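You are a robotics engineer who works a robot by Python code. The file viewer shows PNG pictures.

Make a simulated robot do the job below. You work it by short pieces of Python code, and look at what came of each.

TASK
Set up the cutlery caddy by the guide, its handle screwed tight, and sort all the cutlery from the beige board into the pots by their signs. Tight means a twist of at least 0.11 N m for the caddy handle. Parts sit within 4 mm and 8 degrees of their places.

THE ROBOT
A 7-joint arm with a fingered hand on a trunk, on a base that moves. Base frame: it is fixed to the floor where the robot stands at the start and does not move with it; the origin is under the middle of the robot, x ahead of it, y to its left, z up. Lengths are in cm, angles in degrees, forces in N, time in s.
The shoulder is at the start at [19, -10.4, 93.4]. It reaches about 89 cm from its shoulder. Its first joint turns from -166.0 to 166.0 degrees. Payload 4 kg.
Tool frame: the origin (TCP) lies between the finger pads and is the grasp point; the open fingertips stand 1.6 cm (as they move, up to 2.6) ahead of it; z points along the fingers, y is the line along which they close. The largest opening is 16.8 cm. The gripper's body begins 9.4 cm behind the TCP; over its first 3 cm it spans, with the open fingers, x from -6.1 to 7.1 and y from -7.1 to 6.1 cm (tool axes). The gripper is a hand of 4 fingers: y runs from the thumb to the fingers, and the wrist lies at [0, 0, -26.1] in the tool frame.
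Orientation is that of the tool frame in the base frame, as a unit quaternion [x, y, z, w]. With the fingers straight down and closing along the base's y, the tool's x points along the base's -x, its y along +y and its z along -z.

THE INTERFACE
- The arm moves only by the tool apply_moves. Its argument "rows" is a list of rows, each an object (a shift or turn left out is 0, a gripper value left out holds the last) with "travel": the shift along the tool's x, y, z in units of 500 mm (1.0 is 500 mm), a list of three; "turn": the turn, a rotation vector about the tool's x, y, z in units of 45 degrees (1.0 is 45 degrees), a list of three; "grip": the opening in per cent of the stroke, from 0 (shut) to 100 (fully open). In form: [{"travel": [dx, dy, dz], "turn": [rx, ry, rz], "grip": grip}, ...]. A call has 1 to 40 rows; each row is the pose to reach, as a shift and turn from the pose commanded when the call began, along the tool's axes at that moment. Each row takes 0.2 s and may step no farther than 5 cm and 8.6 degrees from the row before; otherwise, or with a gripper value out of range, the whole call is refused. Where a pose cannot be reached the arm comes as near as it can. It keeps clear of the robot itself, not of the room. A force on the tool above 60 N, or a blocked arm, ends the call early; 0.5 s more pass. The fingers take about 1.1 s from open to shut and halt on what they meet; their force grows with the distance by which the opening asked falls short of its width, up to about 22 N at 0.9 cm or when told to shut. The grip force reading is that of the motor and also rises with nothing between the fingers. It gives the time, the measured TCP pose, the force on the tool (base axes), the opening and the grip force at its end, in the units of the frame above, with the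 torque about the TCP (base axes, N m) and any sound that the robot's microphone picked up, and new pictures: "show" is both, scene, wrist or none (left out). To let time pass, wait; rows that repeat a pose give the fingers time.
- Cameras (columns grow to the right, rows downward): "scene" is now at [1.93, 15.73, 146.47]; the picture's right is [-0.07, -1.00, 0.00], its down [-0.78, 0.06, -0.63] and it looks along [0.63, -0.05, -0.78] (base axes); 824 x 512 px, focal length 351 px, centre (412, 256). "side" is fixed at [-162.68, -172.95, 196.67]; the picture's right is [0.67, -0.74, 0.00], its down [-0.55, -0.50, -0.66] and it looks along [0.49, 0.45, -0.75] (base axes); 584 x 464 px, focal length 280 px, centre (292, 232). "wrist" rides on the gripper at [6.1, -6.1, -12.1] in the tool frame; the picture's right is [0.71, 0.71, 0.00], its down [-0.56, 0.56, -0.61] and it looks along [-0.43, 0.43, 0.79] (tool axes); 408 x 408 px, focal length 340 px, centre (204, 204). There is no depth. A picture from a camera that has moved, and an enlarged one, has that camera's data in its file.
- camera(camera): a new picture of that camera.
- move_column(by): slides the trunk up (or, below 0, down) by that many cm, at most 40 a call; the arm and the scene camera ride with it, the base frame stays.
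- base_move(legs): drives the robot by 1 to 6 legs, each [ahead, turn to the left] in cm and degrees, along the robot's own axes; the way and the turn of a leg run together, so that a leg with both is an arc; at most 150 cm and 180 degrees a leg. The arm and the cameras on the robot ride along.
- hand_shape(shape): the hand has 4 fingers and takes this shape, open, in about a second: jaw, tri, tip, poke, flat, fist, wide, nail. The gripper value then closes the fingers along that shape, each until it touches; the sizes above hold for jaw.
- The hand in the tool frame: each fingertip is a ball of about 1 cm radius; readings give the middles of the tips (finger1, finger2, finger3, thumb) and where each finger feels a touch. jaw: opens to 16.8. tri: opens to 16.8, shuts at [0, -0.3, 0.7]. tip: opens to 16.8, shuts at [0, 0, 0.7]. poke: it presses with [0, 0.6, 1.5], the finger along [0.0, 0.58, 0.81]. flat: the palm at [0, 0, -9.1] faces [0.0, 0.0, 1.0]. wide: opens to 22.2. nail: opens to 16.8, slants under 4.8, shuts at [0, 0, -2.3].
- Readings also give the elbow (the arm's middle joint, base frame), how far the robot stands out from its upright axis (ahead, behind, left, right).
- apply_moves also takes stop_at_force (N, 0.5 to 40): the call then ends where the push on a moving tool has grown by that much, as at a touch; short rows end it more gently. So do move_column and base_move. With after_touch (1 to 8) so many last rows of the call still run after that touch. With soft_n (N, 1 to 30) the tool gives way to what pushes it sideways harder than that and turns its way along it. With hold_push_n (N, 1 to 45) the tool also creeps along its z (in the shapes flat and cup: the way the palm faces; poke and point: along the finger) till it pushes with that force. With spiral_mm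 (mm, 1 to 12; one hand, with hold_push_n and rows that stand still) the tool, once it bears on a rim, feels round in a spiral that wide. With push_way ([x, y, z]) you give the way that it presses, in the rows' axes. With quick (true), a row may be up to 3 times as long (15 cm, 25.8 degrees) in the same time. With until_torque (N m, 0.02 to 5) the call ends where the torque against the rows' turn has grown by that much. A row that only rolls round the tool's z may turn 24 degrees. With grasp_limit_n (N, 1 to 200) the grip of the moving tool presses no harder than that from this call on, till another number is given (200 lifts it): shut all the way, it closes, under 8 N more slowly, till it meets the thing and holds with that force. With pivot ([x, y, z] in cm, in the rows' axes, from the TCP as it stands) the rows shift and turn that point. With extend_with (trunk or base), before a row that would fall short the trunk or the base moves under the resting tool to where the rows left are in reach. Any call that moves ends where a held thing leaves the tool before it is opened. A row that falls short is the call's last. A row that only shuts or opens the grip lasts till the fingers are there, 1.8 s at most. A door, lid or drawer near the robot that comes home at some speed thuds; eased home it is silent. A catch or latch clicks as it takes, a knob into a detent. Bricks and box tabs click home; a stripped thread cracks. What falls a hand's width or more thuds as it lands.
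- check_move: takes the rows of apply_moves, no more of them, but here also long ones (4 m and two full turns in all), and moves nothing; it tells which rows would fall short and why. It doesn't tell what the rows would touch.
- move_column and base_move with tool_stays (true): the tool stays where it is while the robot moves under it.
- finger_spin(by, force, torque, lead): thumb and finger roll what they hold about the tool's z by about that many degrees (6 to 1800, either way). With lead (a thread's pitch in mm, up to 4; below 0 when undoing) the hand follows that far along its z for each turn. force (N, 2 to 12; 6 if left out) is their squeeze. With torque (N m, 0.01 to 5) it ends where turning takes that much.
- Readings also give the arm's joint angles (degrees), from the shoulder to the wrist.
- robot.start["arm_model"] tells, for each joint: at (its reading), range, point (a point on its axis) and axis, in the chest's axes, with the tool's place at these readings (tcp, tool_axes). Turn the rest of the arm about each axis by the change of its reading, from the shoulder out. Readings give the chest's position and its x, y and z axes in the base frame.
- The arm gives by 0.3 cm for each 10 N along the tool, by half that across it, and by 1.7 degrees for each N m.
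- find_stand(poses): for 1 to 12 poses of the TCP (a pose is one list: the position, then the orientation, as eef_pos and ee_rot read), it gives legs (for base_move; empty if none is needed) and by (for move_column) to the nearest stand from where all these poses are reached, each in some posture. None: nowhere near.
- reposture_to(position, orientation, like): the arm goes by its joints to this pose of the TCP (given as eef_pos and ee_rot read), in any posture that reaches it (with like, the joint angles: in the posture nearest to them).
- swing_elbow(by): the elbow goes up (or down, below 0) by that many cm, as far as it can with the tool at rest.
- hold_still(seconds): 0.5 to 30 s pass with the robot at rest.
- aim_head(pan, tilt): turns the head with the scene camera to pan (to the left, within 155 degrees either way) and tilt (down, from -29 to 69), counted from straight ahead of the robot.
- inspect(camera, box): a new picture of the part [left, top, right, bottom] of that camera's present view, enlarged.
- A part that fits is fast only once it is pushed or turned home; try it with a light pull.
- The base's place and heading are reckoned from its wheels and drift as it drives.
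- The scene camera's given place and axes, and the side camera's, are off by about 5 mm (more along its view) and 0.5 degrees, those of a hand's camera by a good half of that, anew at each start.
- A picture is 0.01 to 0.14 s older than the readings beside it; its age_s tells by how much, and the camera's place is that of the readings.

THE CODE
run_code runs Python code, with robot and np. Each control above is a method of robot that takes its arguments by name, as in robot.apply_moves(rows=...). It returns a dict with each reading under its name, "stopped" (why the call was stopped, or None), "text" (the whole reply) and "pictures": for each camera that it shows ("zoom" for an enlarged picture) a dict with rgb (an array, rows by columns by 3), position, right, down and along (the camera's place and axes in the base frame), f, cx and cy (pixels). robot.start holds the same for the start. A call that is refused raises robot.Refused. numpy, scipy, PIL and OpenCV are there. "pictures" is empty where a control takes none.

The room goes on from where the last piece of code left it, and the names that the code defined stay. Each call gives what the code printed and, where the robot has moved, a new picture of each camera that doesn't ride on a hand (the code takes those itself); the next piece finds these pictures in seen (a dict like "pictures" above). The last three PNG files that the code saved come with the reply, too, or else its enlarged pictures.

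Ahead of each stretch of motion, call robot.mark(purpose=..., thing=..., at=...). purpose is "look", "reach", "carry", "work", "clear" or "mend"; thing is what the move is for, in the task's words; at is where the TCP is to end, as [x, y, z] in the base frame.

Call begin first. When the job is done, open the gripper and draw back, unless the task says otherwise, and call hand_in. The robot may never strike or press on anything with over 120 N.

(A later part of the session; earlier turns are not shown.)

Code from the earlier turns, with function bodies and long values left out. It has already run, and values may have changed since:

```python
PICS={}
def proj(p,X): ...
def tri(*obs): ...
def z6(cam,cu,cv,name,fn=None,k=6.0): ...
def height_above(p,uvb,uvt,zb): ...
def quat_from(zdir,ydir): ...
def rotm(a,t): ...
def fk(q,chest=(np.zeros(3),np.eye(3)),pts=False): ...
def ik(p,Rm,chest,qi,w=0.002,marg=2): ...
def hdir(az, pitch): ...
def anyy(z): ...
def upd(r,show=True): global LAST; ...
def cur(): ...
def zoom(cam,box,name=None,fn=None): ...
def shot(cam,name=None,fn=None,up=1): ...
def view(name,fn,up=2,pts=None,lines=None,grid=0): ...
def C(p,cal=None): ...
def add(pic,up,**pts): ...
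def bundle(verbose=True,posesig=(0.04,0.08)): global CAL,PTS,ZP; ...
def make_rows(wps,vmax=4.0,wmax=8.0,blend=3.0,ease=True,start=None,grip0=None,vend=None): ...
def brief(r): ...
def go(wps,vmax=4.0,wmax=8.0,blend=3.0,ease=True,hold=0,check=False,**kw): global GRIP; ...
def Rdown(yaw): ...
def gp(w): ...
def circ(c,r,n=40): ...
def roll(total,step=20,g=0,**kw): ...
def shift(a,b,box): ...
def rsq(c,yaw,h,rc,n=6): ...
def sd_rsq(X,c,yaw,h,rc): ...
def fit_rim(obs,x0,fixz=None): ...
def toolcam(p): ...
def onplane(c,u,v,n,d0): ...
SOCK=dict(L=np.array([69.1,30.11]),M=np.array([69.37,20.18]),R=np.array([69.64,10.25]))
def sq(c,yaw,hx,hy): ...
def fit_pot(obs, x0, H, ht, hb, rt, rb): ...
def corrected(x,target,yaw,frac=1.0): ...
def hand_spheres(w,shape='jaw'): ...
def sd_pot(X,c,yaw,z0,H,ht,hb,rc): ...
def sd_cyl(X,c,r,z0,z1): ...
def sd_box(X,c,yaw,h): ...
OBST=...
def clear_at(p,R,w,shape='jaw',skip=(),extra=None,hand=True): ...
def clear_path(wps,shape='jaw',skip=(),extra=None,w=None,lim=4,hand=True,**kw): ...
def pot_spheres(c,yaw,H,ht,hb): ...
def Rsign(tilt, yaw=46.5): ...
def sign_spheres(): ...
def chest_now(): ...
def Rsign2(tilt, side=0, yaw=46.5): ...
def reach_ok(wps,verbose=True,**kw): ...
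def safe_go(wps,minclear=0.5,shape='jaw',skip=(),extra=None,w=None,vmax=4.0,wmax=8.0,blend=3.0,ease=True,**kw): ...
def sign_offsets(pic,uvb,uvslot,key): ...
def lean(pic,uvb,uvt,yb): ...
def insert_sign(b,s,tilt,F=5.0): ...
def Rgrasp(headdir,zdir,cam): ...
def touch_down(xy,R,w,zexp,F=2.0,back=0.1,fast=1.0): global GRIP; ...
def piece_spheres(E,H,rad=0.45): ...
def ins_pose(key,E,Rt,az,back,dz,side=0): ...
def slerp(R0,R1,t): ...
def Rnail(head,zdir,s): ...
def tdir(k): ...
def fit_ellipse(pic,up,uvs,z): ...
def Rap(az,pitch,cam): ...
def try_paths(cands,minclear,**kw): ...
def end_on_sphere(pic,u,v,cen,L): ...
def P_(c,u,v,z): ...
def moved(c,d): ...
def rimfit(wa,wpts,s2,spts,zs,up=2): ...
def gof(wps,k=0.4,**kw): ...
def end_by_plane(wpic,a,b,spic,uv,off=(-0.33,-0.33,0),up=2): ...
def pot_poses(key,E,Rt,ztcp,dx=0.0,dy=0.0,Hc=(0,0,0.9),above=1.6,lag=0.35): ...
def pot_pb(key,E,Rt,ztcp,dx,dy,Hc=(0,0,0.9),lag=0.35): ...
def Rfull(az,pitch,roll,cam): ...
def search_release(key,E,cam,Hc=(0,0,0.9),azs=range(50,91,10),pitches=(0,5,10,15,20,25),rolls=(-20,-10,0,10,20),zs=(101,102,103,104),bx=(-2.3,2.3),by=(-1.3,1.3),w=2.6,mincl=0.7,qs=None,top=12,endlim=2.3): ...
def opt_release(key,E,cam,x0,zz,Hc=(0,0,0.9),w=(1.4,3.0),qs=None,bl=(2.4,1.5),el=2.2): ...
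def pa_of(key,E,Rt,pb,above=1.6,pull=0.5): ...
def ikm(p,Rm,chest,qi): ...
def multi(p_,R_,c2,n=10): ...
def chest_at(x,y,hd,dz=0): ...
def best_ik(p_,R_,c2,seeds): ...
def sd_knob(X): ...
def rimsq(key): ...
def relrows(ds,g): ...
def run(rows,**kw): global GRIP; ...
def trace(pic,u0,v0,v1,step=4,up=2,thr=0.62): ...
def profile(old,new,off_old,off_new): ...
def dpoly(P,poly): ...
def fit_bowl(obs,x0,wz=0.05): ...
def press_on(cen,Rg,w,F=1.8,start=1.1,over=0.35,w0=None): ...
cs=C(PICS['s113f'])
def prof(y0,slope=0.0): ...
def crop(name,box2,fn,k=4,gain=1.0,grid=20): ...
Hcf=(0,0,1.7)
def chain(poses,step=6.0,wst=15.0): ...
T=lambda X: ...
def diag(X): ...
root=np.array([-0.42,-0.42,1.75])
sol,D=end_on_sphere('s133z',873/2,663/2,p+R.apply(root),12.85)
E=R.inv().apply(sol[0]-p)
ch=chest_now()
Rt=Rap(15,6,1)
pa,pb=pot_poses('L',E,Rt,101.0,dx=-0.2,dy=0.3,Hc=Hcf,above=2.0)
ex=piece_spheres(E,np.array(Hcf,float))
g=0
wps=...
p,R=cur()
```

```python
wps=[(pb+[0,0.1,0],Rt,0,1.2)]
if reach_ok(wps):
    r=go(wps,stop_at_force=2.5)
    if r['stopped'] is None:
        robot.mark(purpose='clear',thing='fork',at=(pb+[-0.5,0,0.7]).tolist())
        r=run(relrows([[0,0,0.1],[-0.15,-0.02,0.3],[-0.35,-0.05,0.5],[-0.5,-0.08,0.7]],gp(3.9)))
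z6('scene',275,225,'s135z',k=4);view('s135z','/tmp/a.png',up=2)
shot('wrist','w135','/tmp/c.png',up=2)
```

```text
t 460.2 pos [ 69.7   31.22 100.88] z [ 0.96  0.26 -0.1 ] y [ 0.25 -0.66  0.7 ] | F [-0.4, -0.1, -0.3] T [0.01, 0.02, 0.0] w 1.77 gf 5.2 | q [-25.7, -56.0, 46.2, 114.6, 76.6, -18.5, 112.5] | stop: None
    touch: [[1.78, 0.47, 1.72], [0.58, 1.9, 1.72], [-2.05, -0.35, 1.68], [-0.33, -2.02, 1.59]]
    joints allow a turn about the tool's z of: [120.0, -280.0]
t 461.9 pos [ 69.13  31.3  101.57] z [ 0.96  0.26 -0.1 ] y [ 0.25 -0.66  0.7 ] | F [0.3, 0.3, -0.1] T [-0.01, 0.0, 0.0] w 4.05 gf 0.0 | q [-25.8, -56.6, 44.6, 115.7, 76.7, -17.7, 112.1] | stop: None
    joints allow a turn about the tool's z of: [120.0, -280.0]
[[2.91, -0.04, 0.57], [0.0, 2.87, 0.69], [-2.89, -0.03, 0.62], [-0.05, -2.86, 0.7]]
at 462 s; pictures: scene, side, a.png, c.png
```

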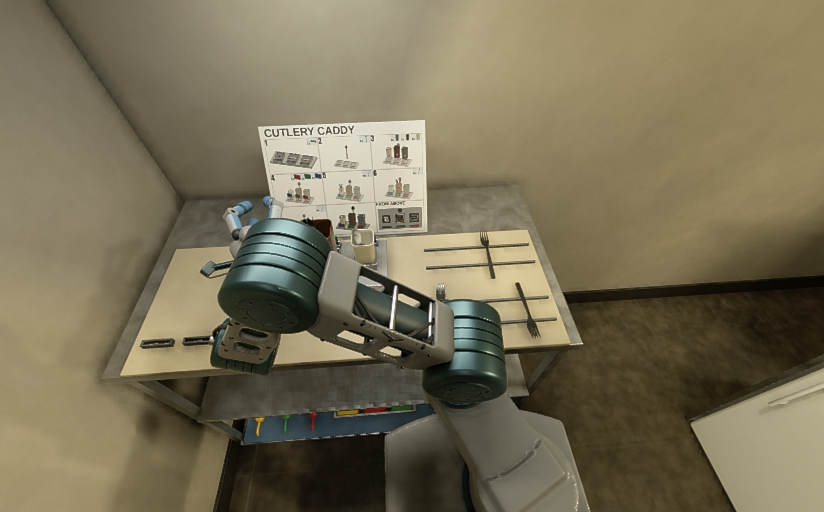

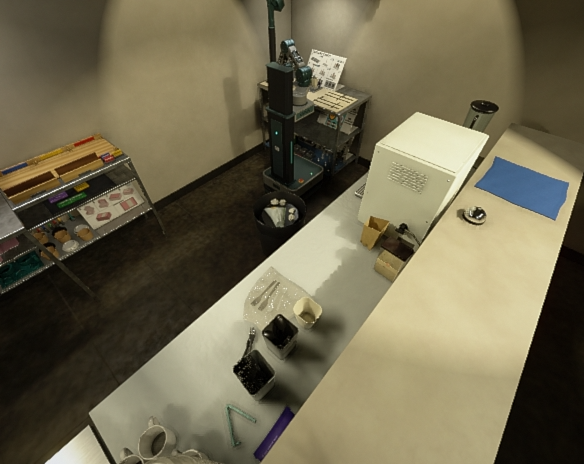

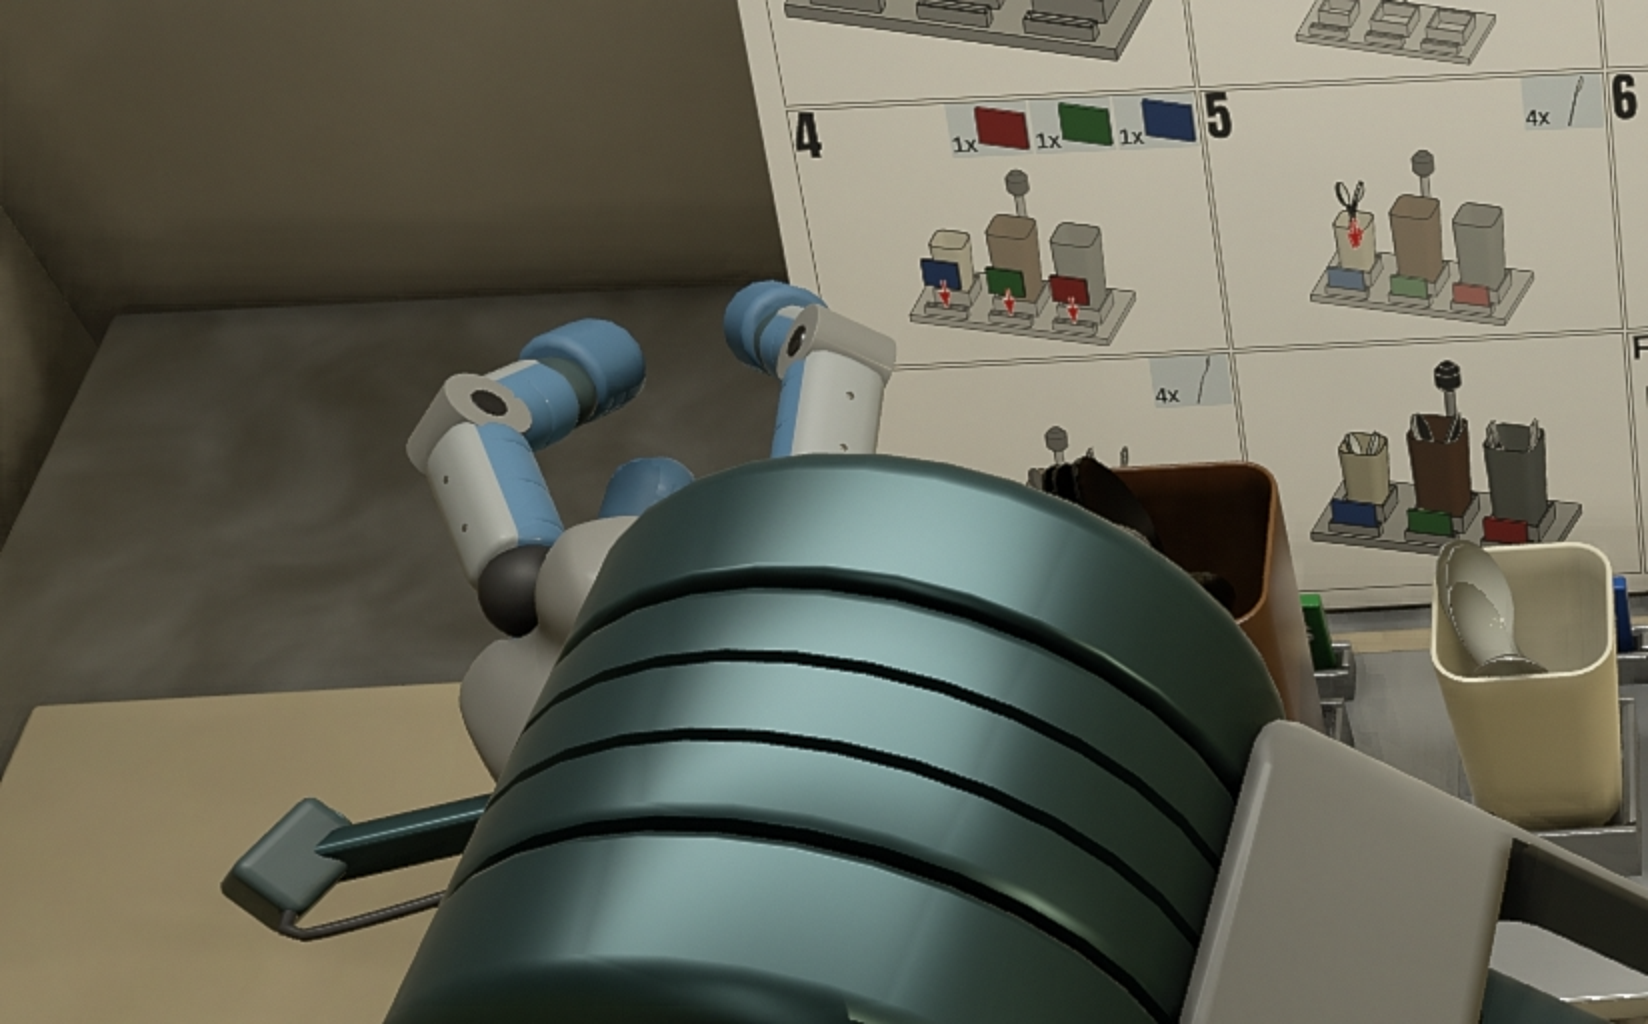

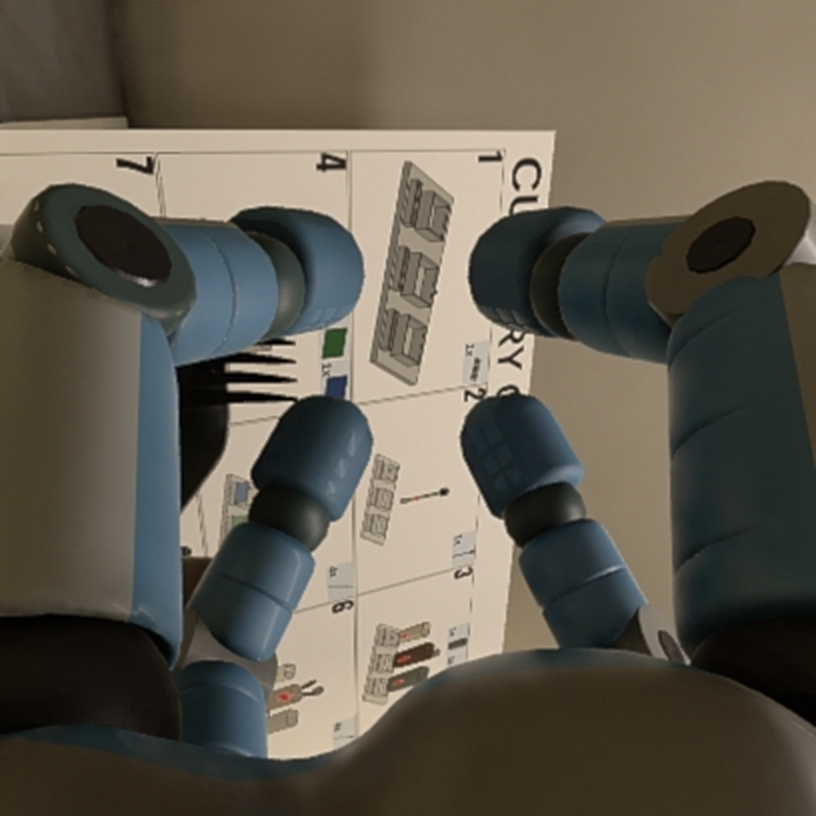

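```python
c2=C(PICS['w130f']);c3=C(PICS['s131z'])
pts={}
for nm,a,b in[('rootL',(358,284),(1129,338)),('rootR',(358,490),(1232,335)),('tipL',(740,424),(1127,224)),('tipR',(720,566),(1198,222))]:
    X,e=tri((c2,a[0]/2,a[1]/2),(c3,b[0]/2,b[1]/2));pts[nm]=X;print(nm,X.round(2),e,'scene only',P_(c3,*b,82.06 if nm[0]=='r' else 82.79).round(2))
print('H scene only',P_(cs,431,360,82.06).round(2),P_(cs,532,356,82.06).round(2),'end',P_(cs,572,824,82.3).round(2))
endF=P_(c3,1284,798,82.3);rootF=(pts['rootL']+pts['rootR'])/2
azF=np.degrees(np.arctan2(*(((P_(c3,1129,338,82.06)+P_(c3,1232,335,82.06))/2-endF)[[1,0]])));print(endF,rootF,azF)
print('rail',P_(c2,160,500,81.95))
OBST['forks']=lambda X:np.linalg.norm(np.maximum(np.abs(X-np.array([SOCK['L'][0]+2.6,SOCK['L'][1],90.]))-np.array([1.6,2.6,8.6]),0),axis=1)
```

```text
rootL [ 76.42 -20.35  82.01] [0.01, 0.01] scene only [ 76.39 -20.35  82.06]
rootR [ 76.45 -22.74  81.98] [0.01, 0.01] scene only [ 76.37 -22.71  82.06]
tipL [ 79.34 -20.7   82.65] [0.02, 0.02] scene only [ 79.23 -20.68  82.79]
tipR [ 79.34 -22.37  82.64] [0.01, 0.01] scene only [ 79.22 -22.32  82.79]
H scene only [ 76.11 -10.64  82.06] [ 76.12 -12.94  82.06] end [ 63.1  -12.14  82.3 ]
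[ 63.39 -21.32  82.3 ] [ 76.43 -21.55  82.  ] -0.9029864328162543
rail [ 74.84 -23.21  81.95]
at 462 s; pictures: none, as the robot has not moved
```

```python
p,R=cur()
Rg=Rap(-0.6,96.3,1);zd=Rg.apply([0,0,1]);cen=np.array([77.17,-21.58,81.78]);pg=cen-1.55*zd;ph=pg-2.6*zd
wps=[(p+[-0.8,0.2,3.5],Rap(15,9,1),gp(3.5),2.0),(np.array([69,27,108.5]),Rap(17,22,1),gp(2.85)),(np.array([72,8,107.]),Rap(14,52,1),gp(2.85)),(ph+[-0.5,3,6],Rap(2,90,1),gp(2.85)),(ph,Rg,gp(2.85),2.0)]
robot.mark(purpose='reach',thing='fork',at=pg.tolist())
r=safe_go(wps,minclear=0.3)
z6('wrist',204,150,'w136z',k=3);view('w136z','/tmp/a.png',up=2)
z6('scene',312,235,'s136z',k=6);view('s136z','/tmp/b.png',up=2)
z6('scene',485,310,'s136n',k=6);view('s136n','/tmp/c.png',up=2)
```

```text
21 rows; clearances: {'table': (2.8, 20), 'guide': (2.4, 20), 'rod': (3.3, 0), 'knob': (1.7, 3), 'brown': (2.2, 0), 'grey': (1.6, 0), 'spoons': (2.4, 0), 'forks': (0.1, 0)}
NOT RUN
at 462 s; pictures: scene, side, a.png, b.png, c.png
```

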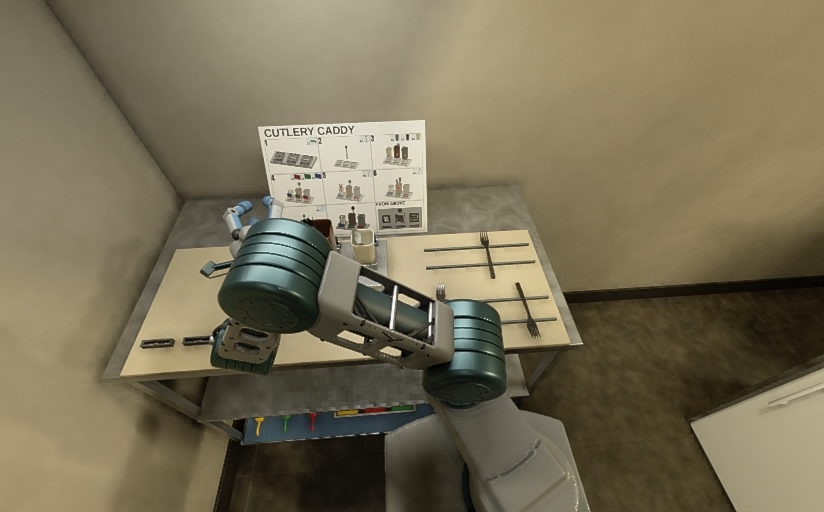

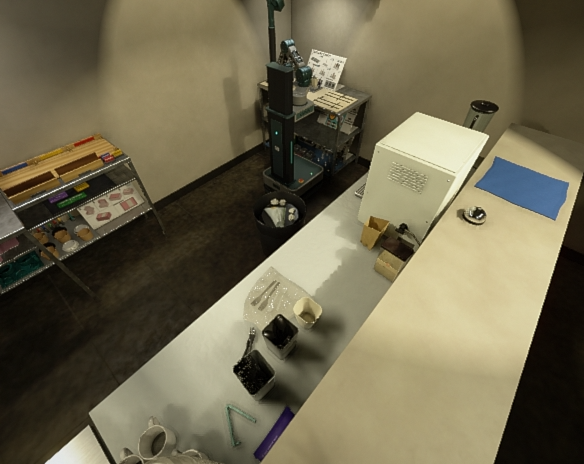

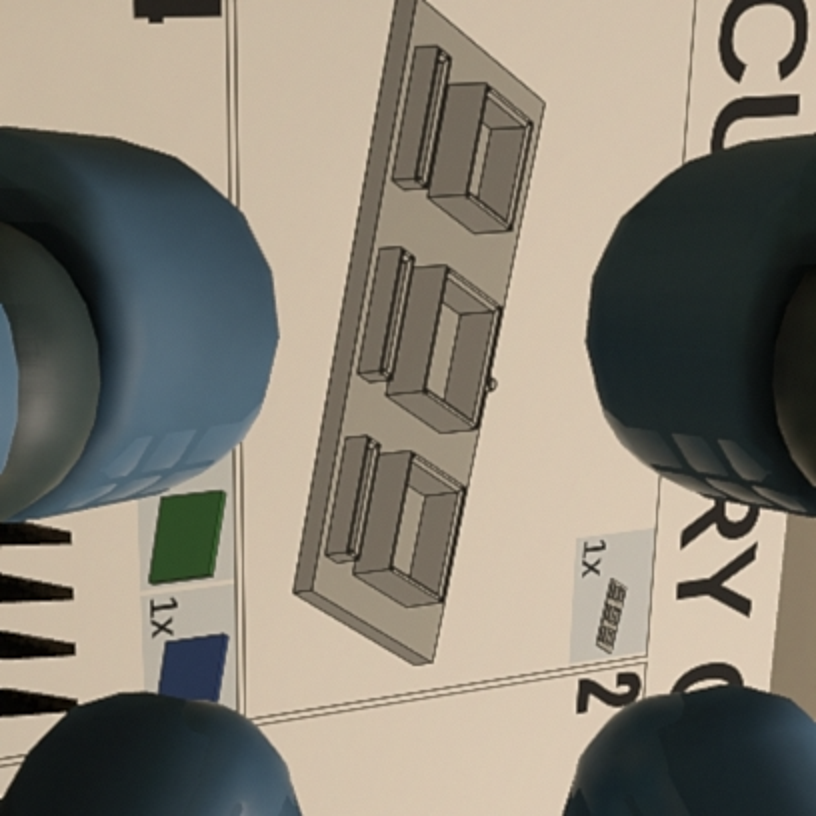

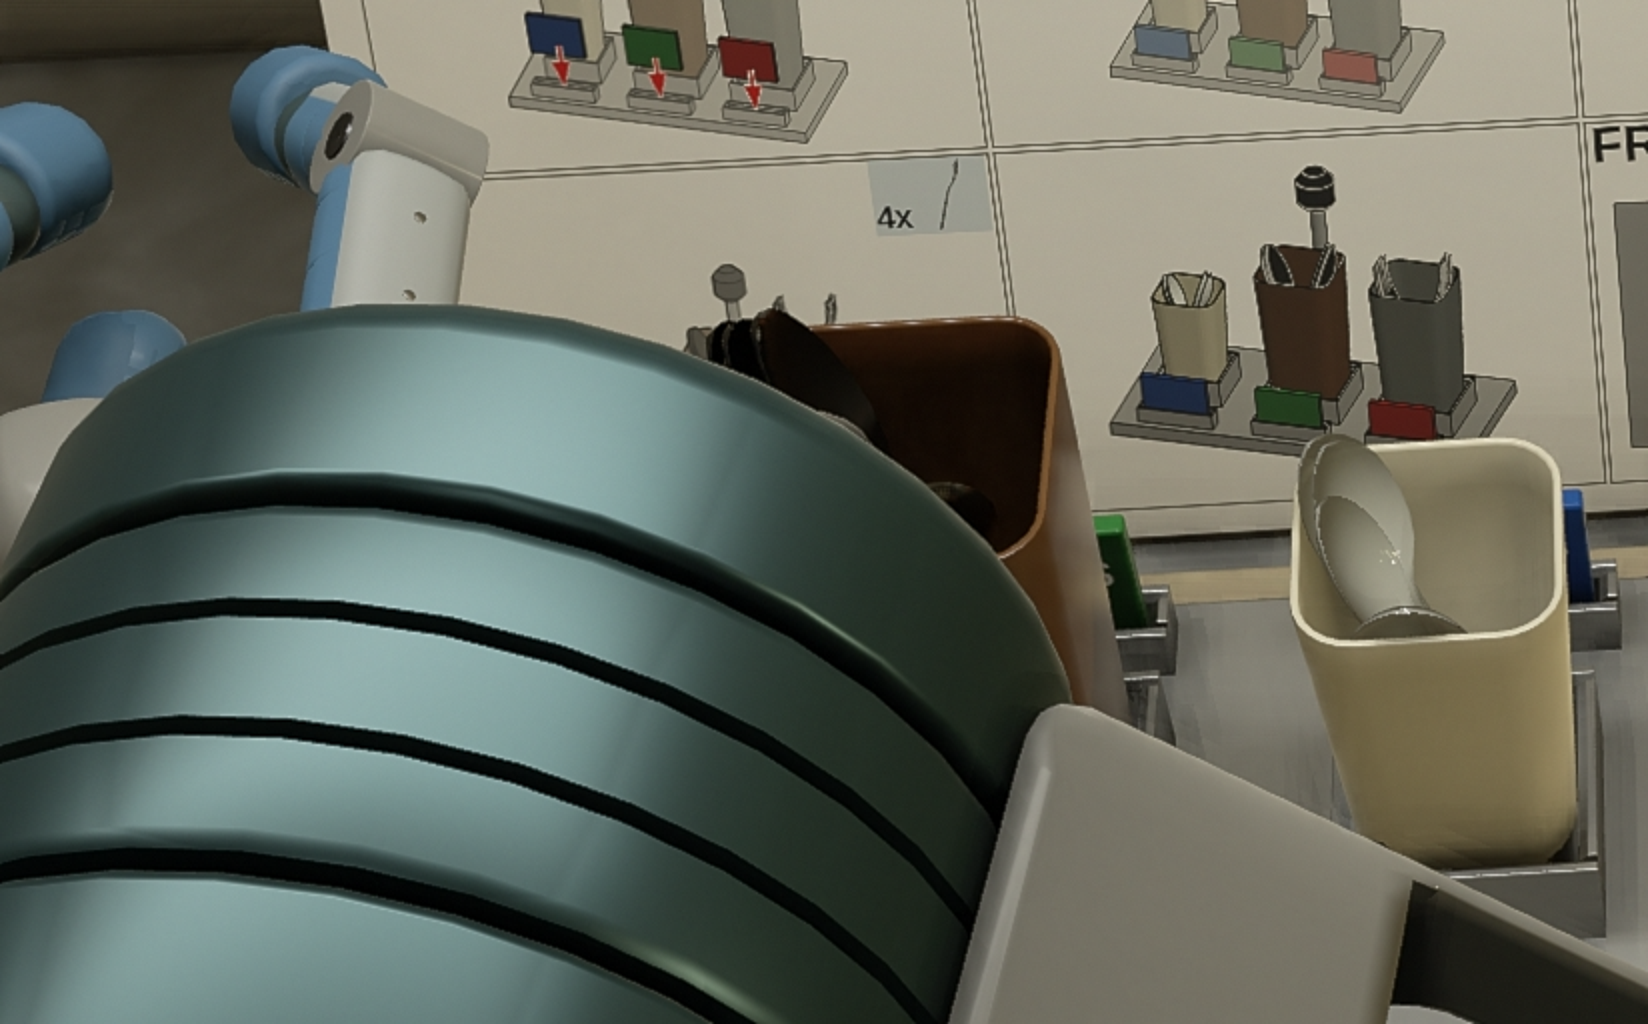

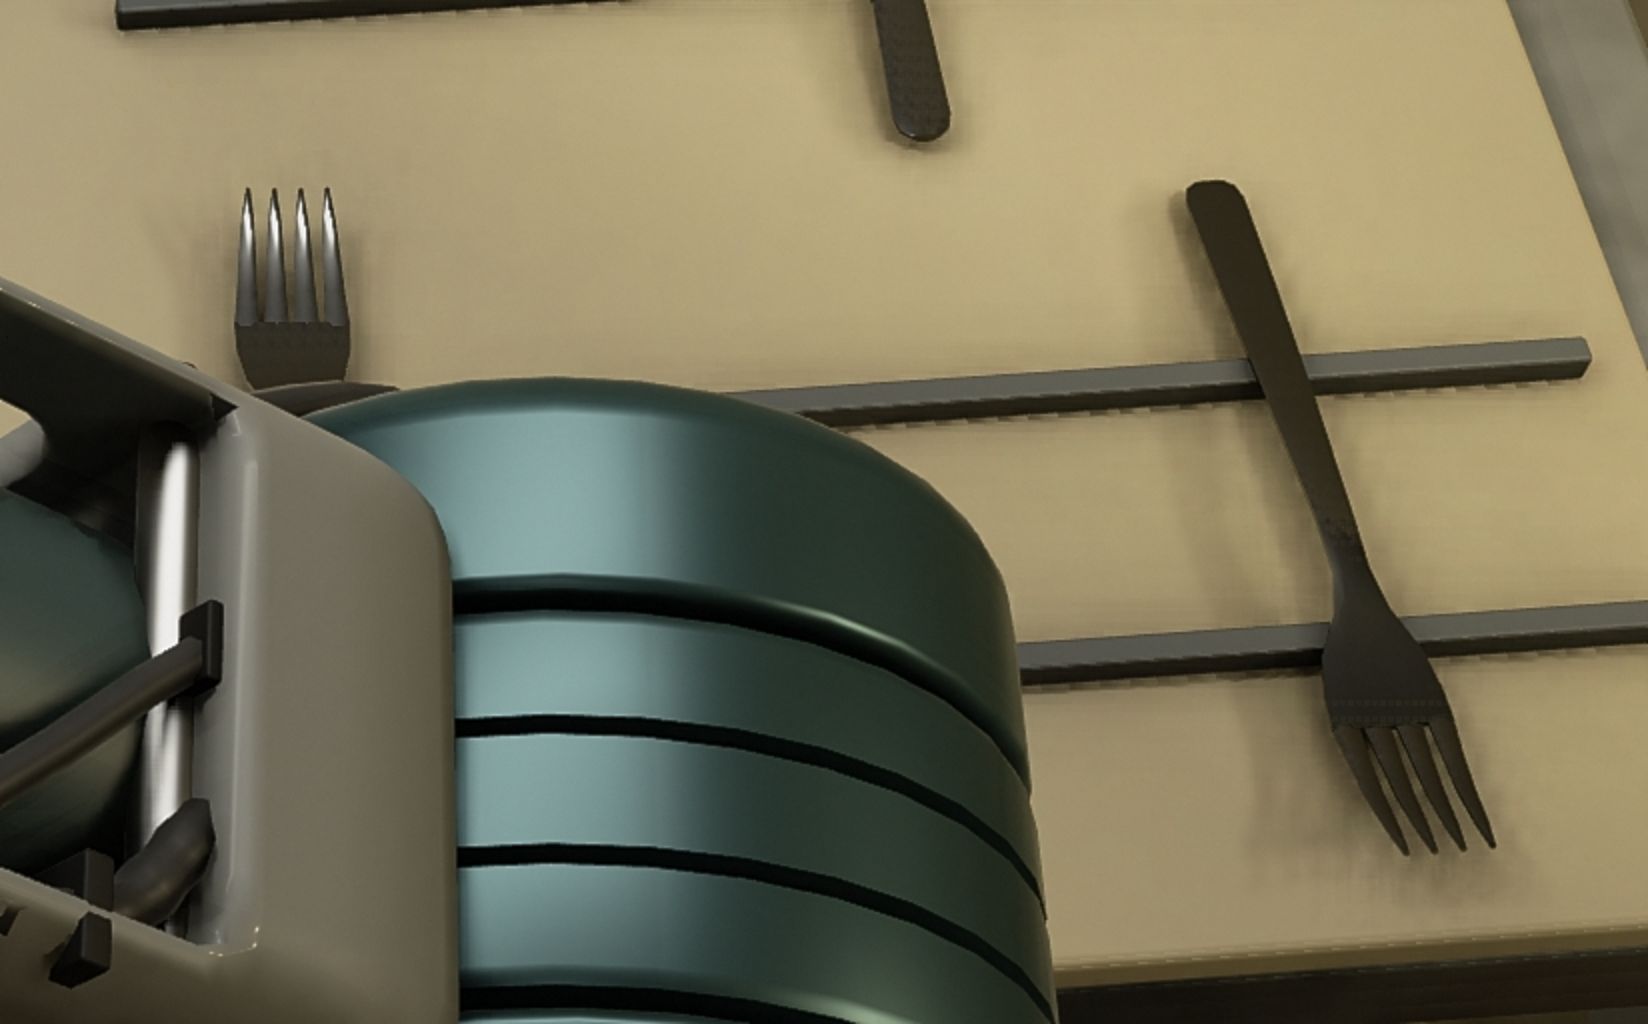

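```python
r=safe_go(wps,minclear=0.0)
z6('wrist',204,150,'w137z',k=3);view('w137z','/tmp/a.png',up=2)
z6('scene',312,235,'s137z',k=6);view('s137z','/tmp/b.png',up=2)
z6('scene',485,310,'s137n',k=6);view('s137n','/tmp/c.png',up=2)
```

```text
21 rows; clearances: {'table': (2.8, 20), 'guide': (2.4, 20), 'rod': (3.3, 0), 'knob': (1.7, 3), 'brown': (2.2, 0), 'grey': (1.6, 0), 'spoons': (2.4, 0), 'forks': (0.1, 0)}
t 466.5 pos [ 78.11 -21.64  85.85] z [-0.11  0.01 -0.99] y [ 0.7  -0.71 -0.08] | F [-0.6, -0.2, 0.8] T [0.0, -0.01, 0.02] w 2.84 gf 0.0 | q [22.0, -18.5, 44.3, 79.3, -0.2, 62.5, 43.3] | stop: None
    joints allow a turn about the tool's z of: [140.0, -220.0]
at 466 s; pictures: scene, side, a.png, b.png, c.png
```

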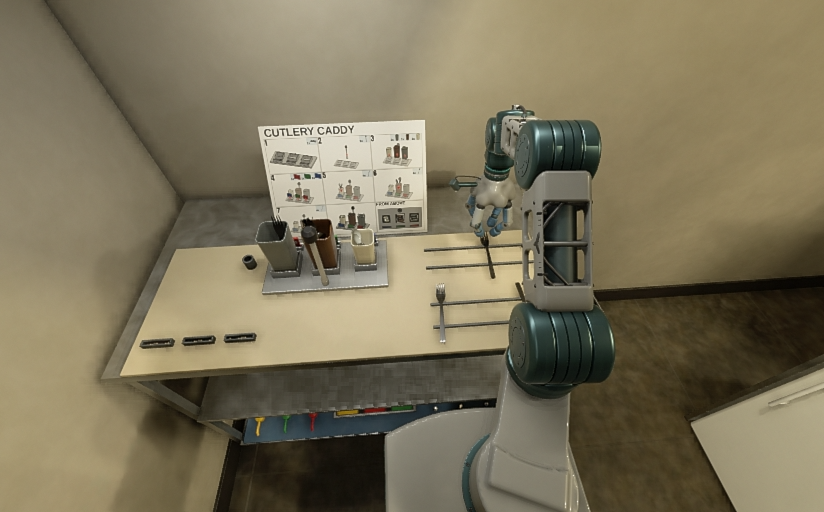

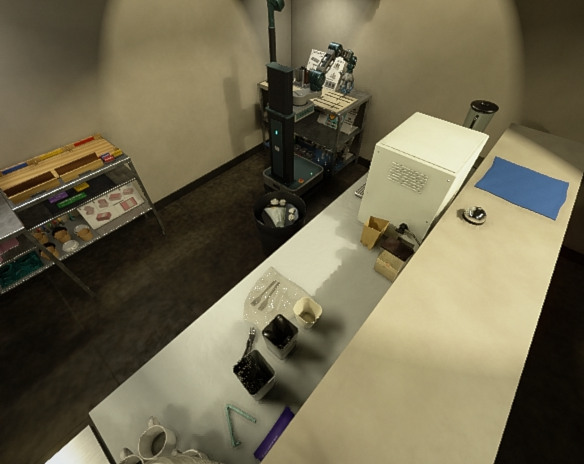

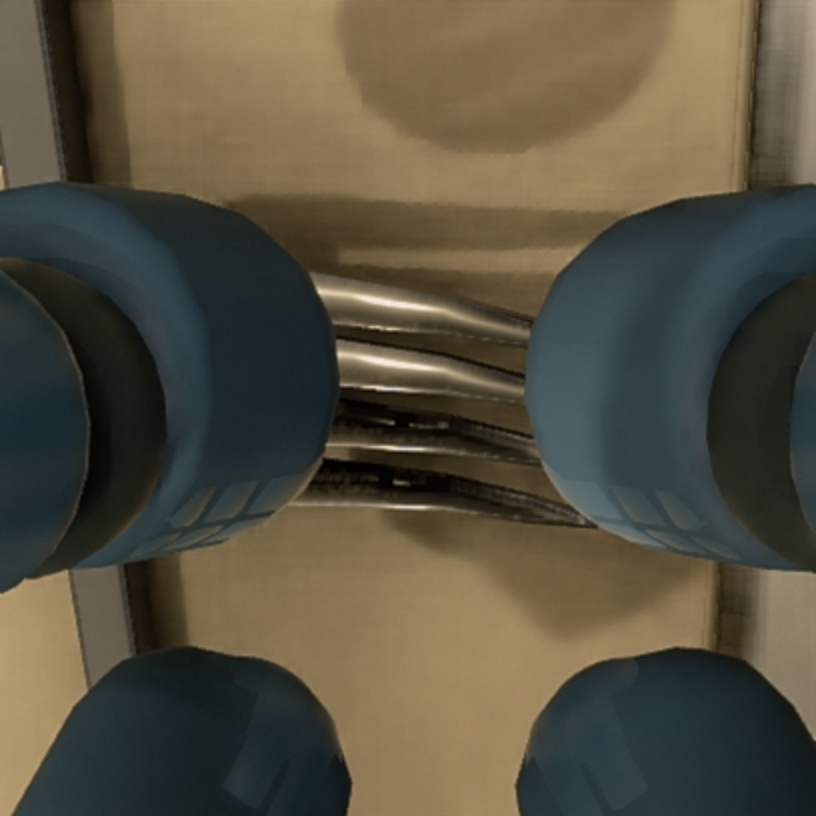

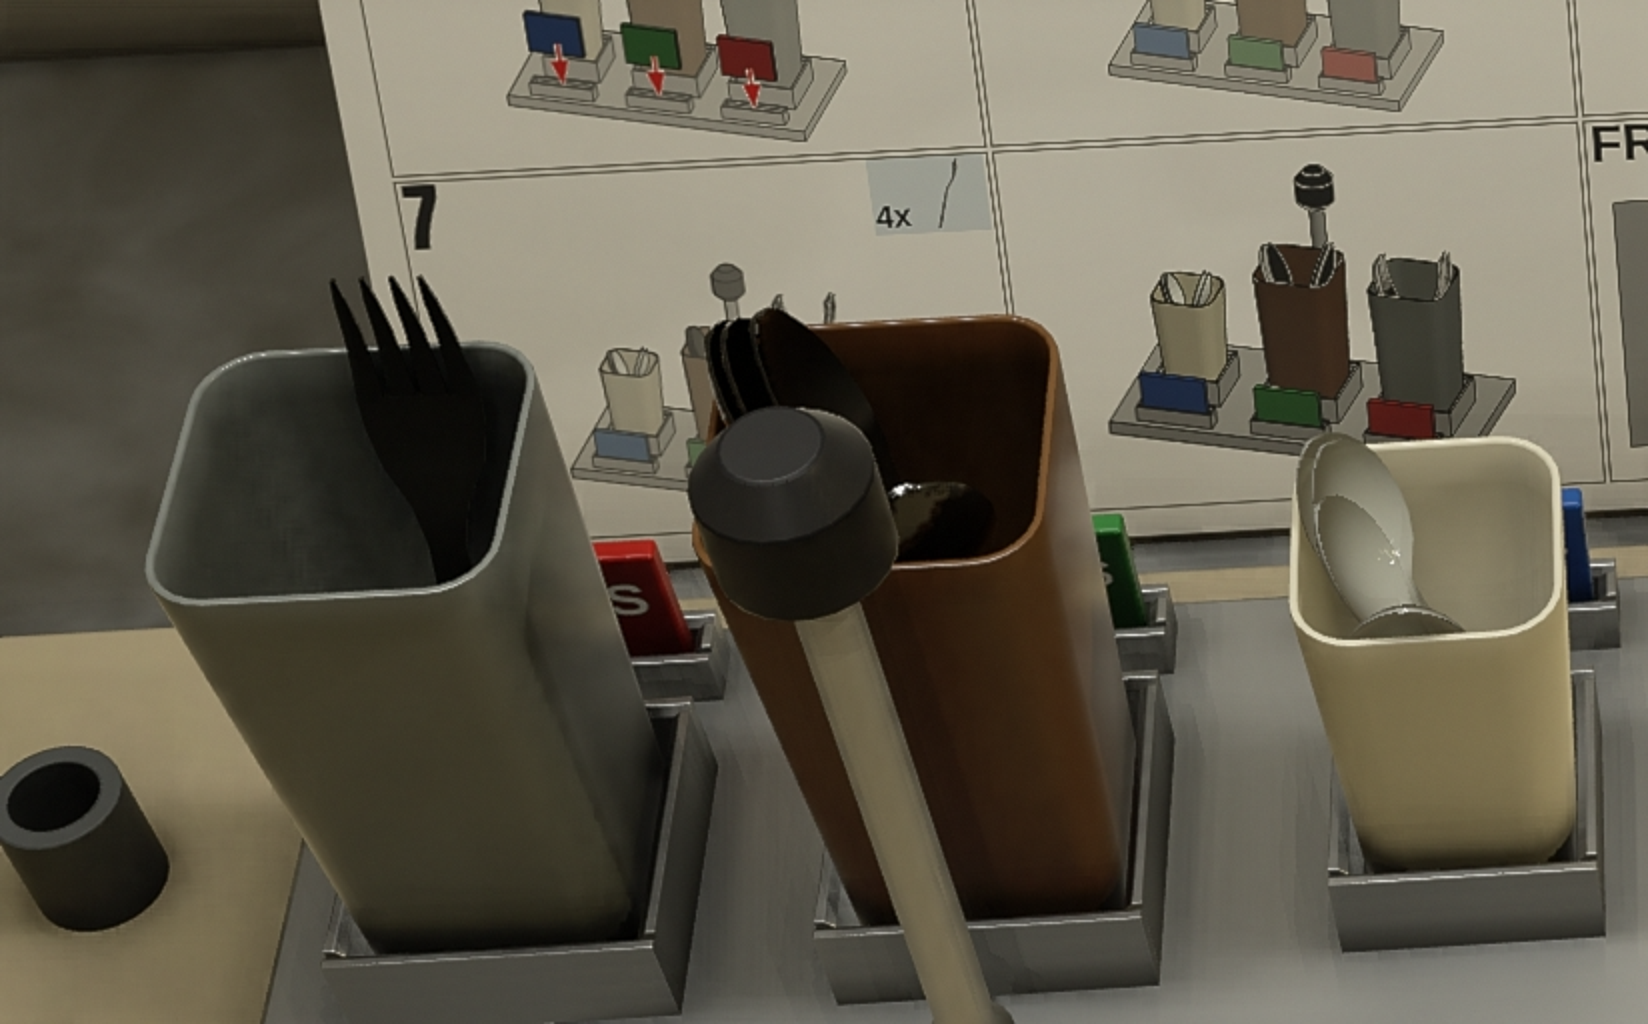

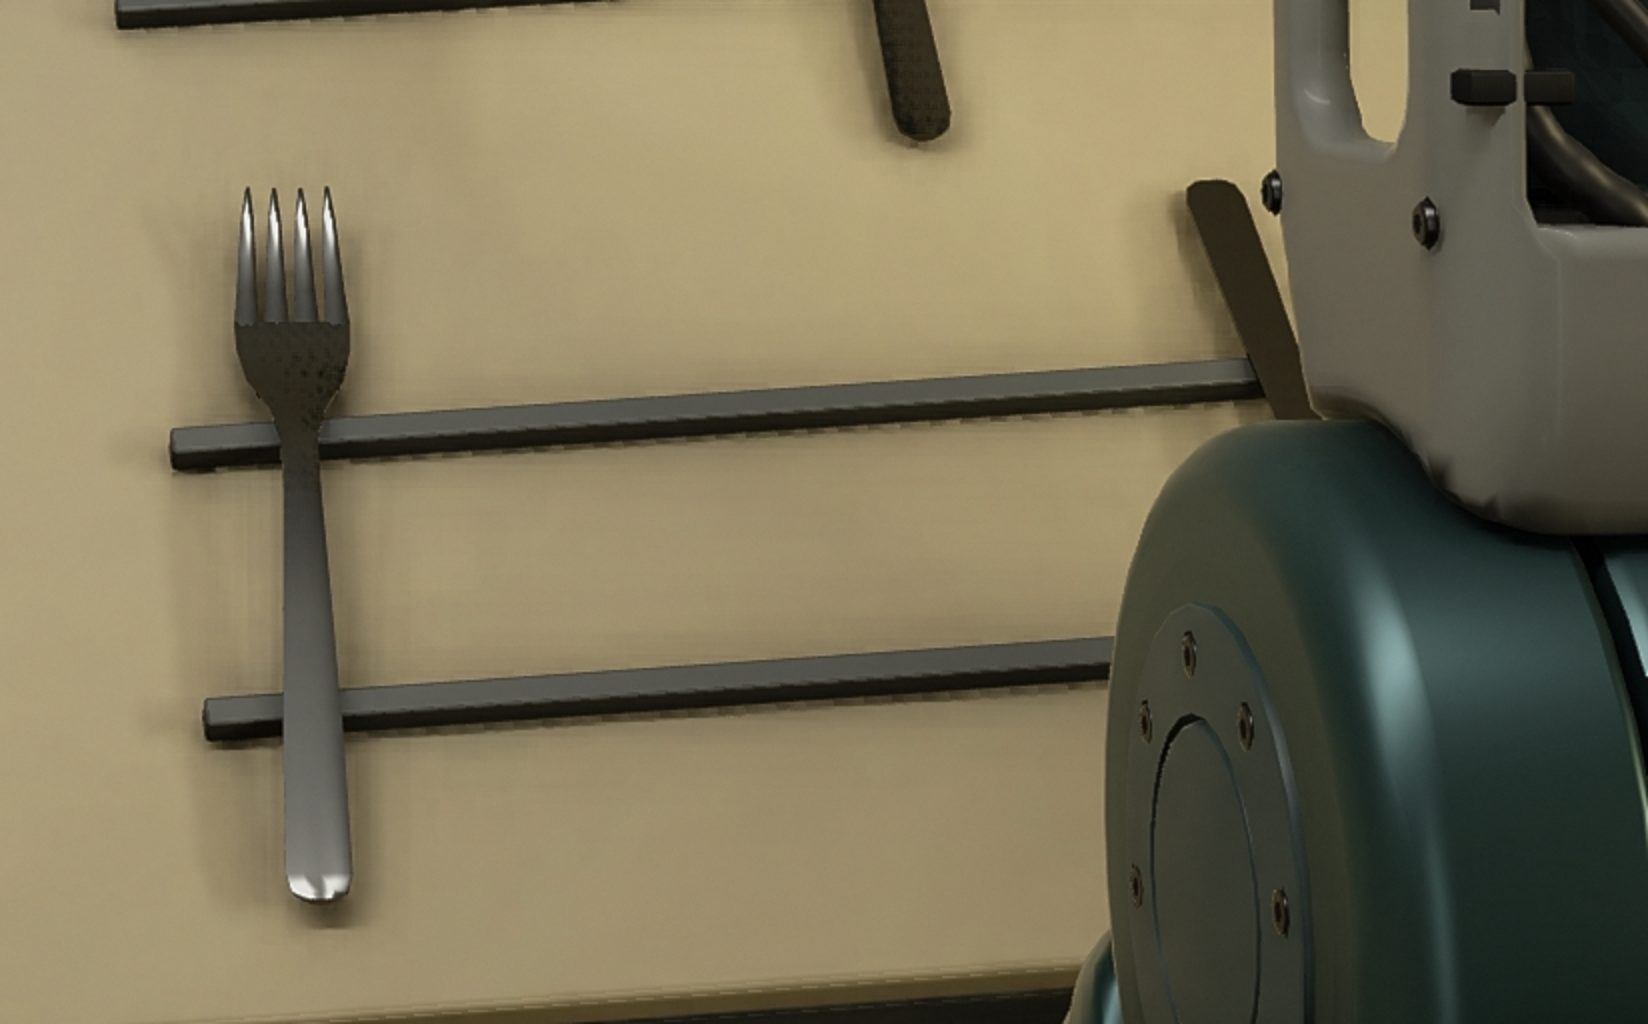

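```python
c2=C(PICS['w137z'])
print('near edge',P_(c2,320,273,82.0).round(2),'far edge',P_(c2,310,503,82.08).round(2),'tipR',P_(c2,597,526,82.7).round(2),'rail',P_(c2,55,100,81.95).round(2),P_(c2,128,600,81.95).round(2))
```

```text
near edge [ 76.79 -20.48  82.  ] far edge [ 76.63 -22.69  82.08] tipR [ 79.23 -22.4   82.7 ] rail [ 74.66 -19.09  81.95] [ 74.81 -23.95  81.95]
at 466 s; pictures: none, as the robot has not moved
```

```python
cen=np.array([77.12,-21.59,81.78])
r=press_on(cen,Rg,2.85,start=1.3,over=0.3)
z6('wrist',204,165,'w138z',k=3);view('w138z','/tmp/a.png',up=2)
z6('scene',480,255,'s138z',k=6);view('s138z','/tmp/c.png',up=2)
```

```text
t 469.7 pos [ 77.22 -21.71  83.18] z [-0.11 -0.   -0.99] y [ 0.7  -0.71 -0.08] | F [0.4, -0.5, -0.1] T [0.0, 0.02, -0.01] w 2.92 gf 0.0 | q [22.2, -19.1, 45.9, 82.4, 0.8, 58.2, 43.0] | stop: stopped in row 12: the force on the tool changed by as much as was asked; the commanded pose now lies on the row's line, as far along as the tool got
    touch: [-, -, [-2.69, -0.52, 1.47], -]
    joints allow a turn about the tool's z of: [140.0, -220.0]
    stopped in row 12: the force on the tool changed by as much as was asked; the commanded pose now lies on the row's line, as far along as the tool got
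[[2.33, -0.04, 0.64], [-0.02, 2.43, 0.68], [-2.18, 0.08, 0.66], [-0.01, -2.33, 0.66]] planned [ 77.29 -21.59  83.32]
at 470 s; pictures: scene, side, a.png, c.png
```

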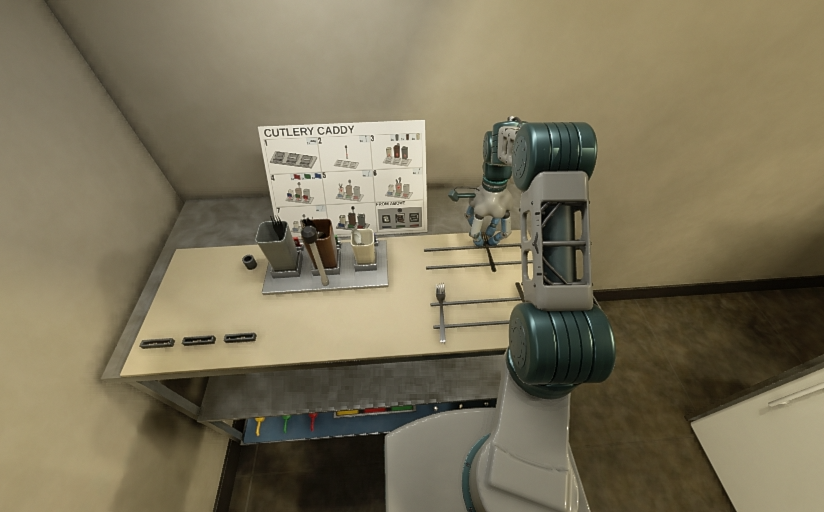

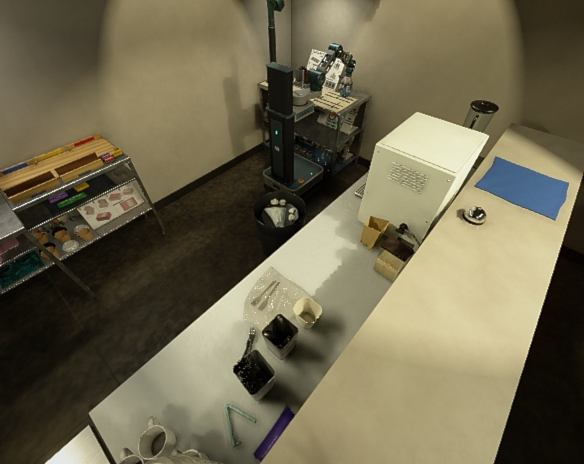

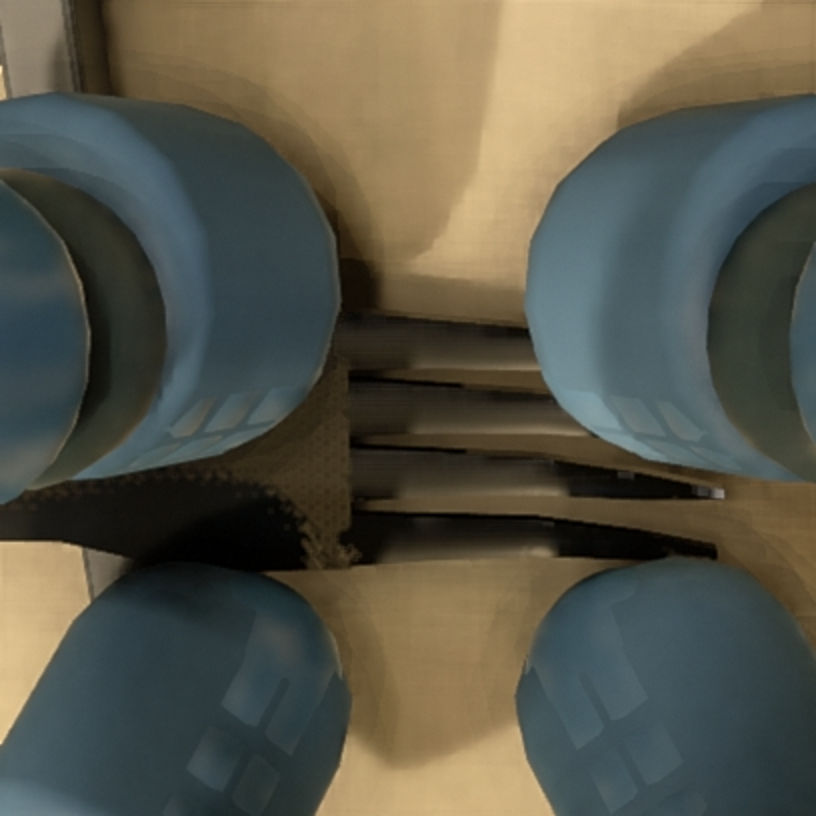

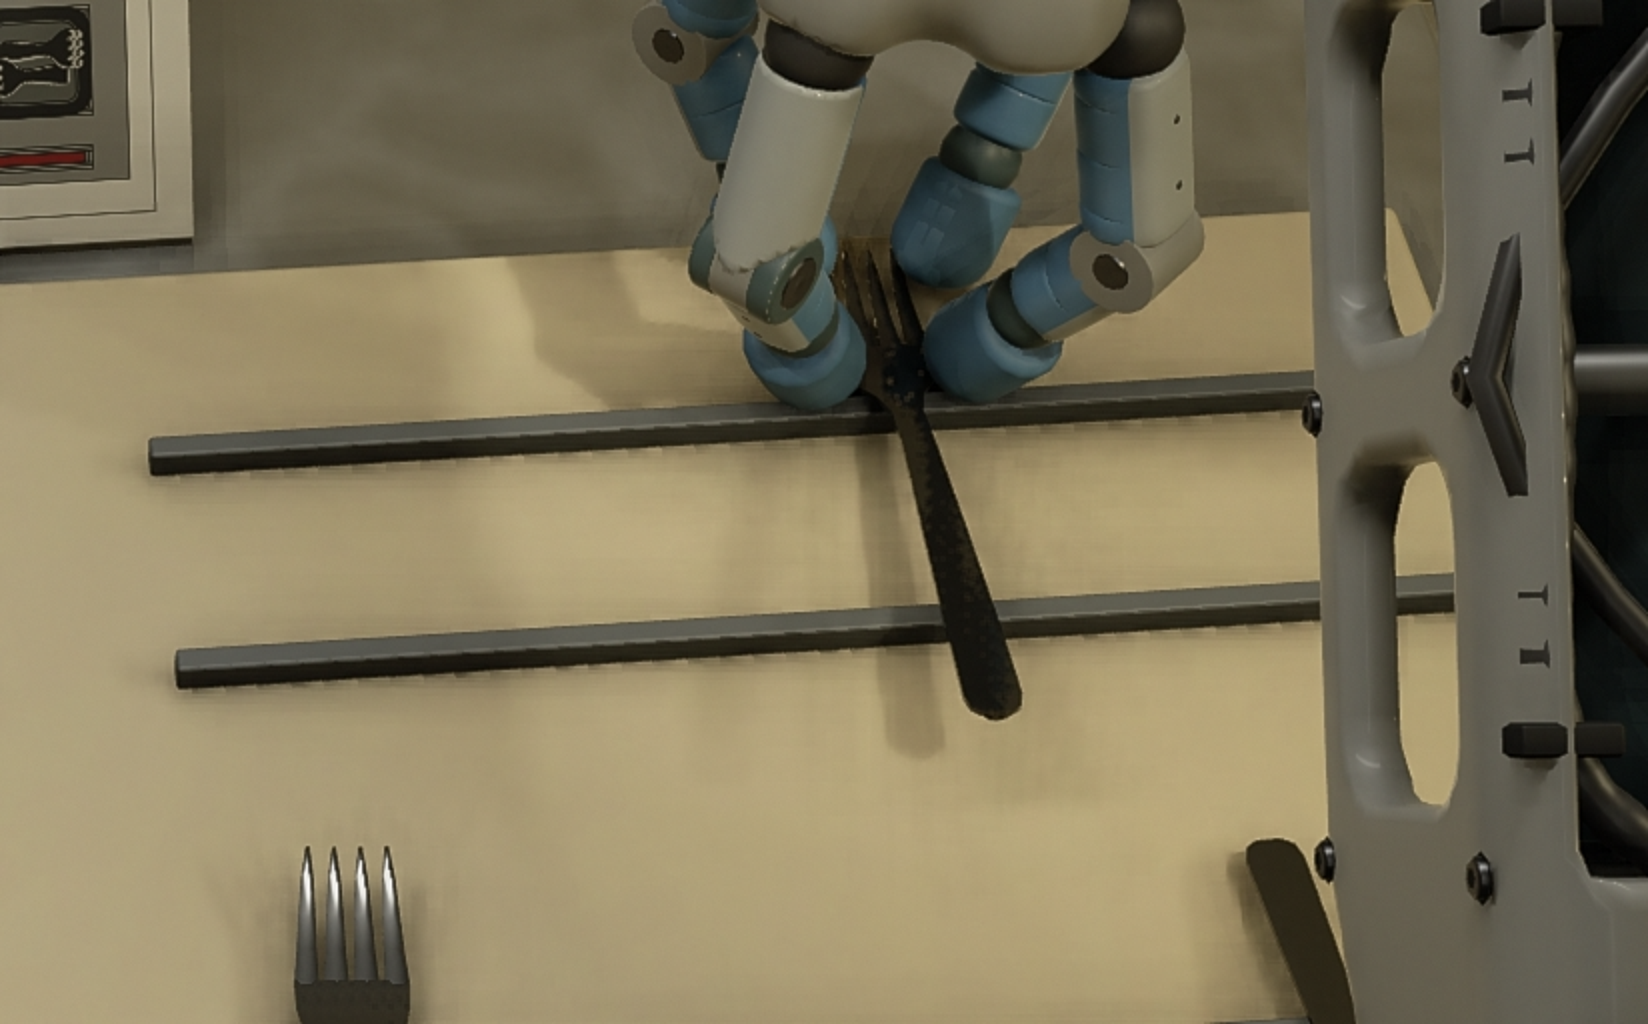

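```python
r=run(relrows([[0.05,0,.02],[0.1,0,.04],[0.1,0,.06]]+[[0.1,0,.06]]*3,0),grasp_limit_n=3.0)
z6('wrist',204,165,'w139z',k=3);view('w139z','/tmp/a.png',up=2)
```

```text
t 471.1 pos [ 77.22 -21.61  83.35] z [-0.11 -0.   -0.99] y [ 0.7  -0.71 -0.08] | F [0.8, 0.1, 0.5] T [0.02, -0.02, -0.02] w 1.72 gf 3.4 | q [22.1, -19.1, 45.9, 82.3, 0.8, 58.3, 43.0] | stop: None
    mean force: [0.1, -0.43, 0.2]
    touch: [[2.05, 0.63, 1.82], [0.66, 1.79, 1.76], [-1.94, -0.38, 1.56], [-0.39, -1.83, 1.75]]
    joints allow a turn about the tool's z of: [140.0, -220.0]
[[1.94, 0.04, 0.7], [-0.01, 1.99, 0.73], [-2.01, -0.01, 0.66], [-0.03, -1.85, 0.67]]
at 471 s; pictures: scene, side, a.png
```

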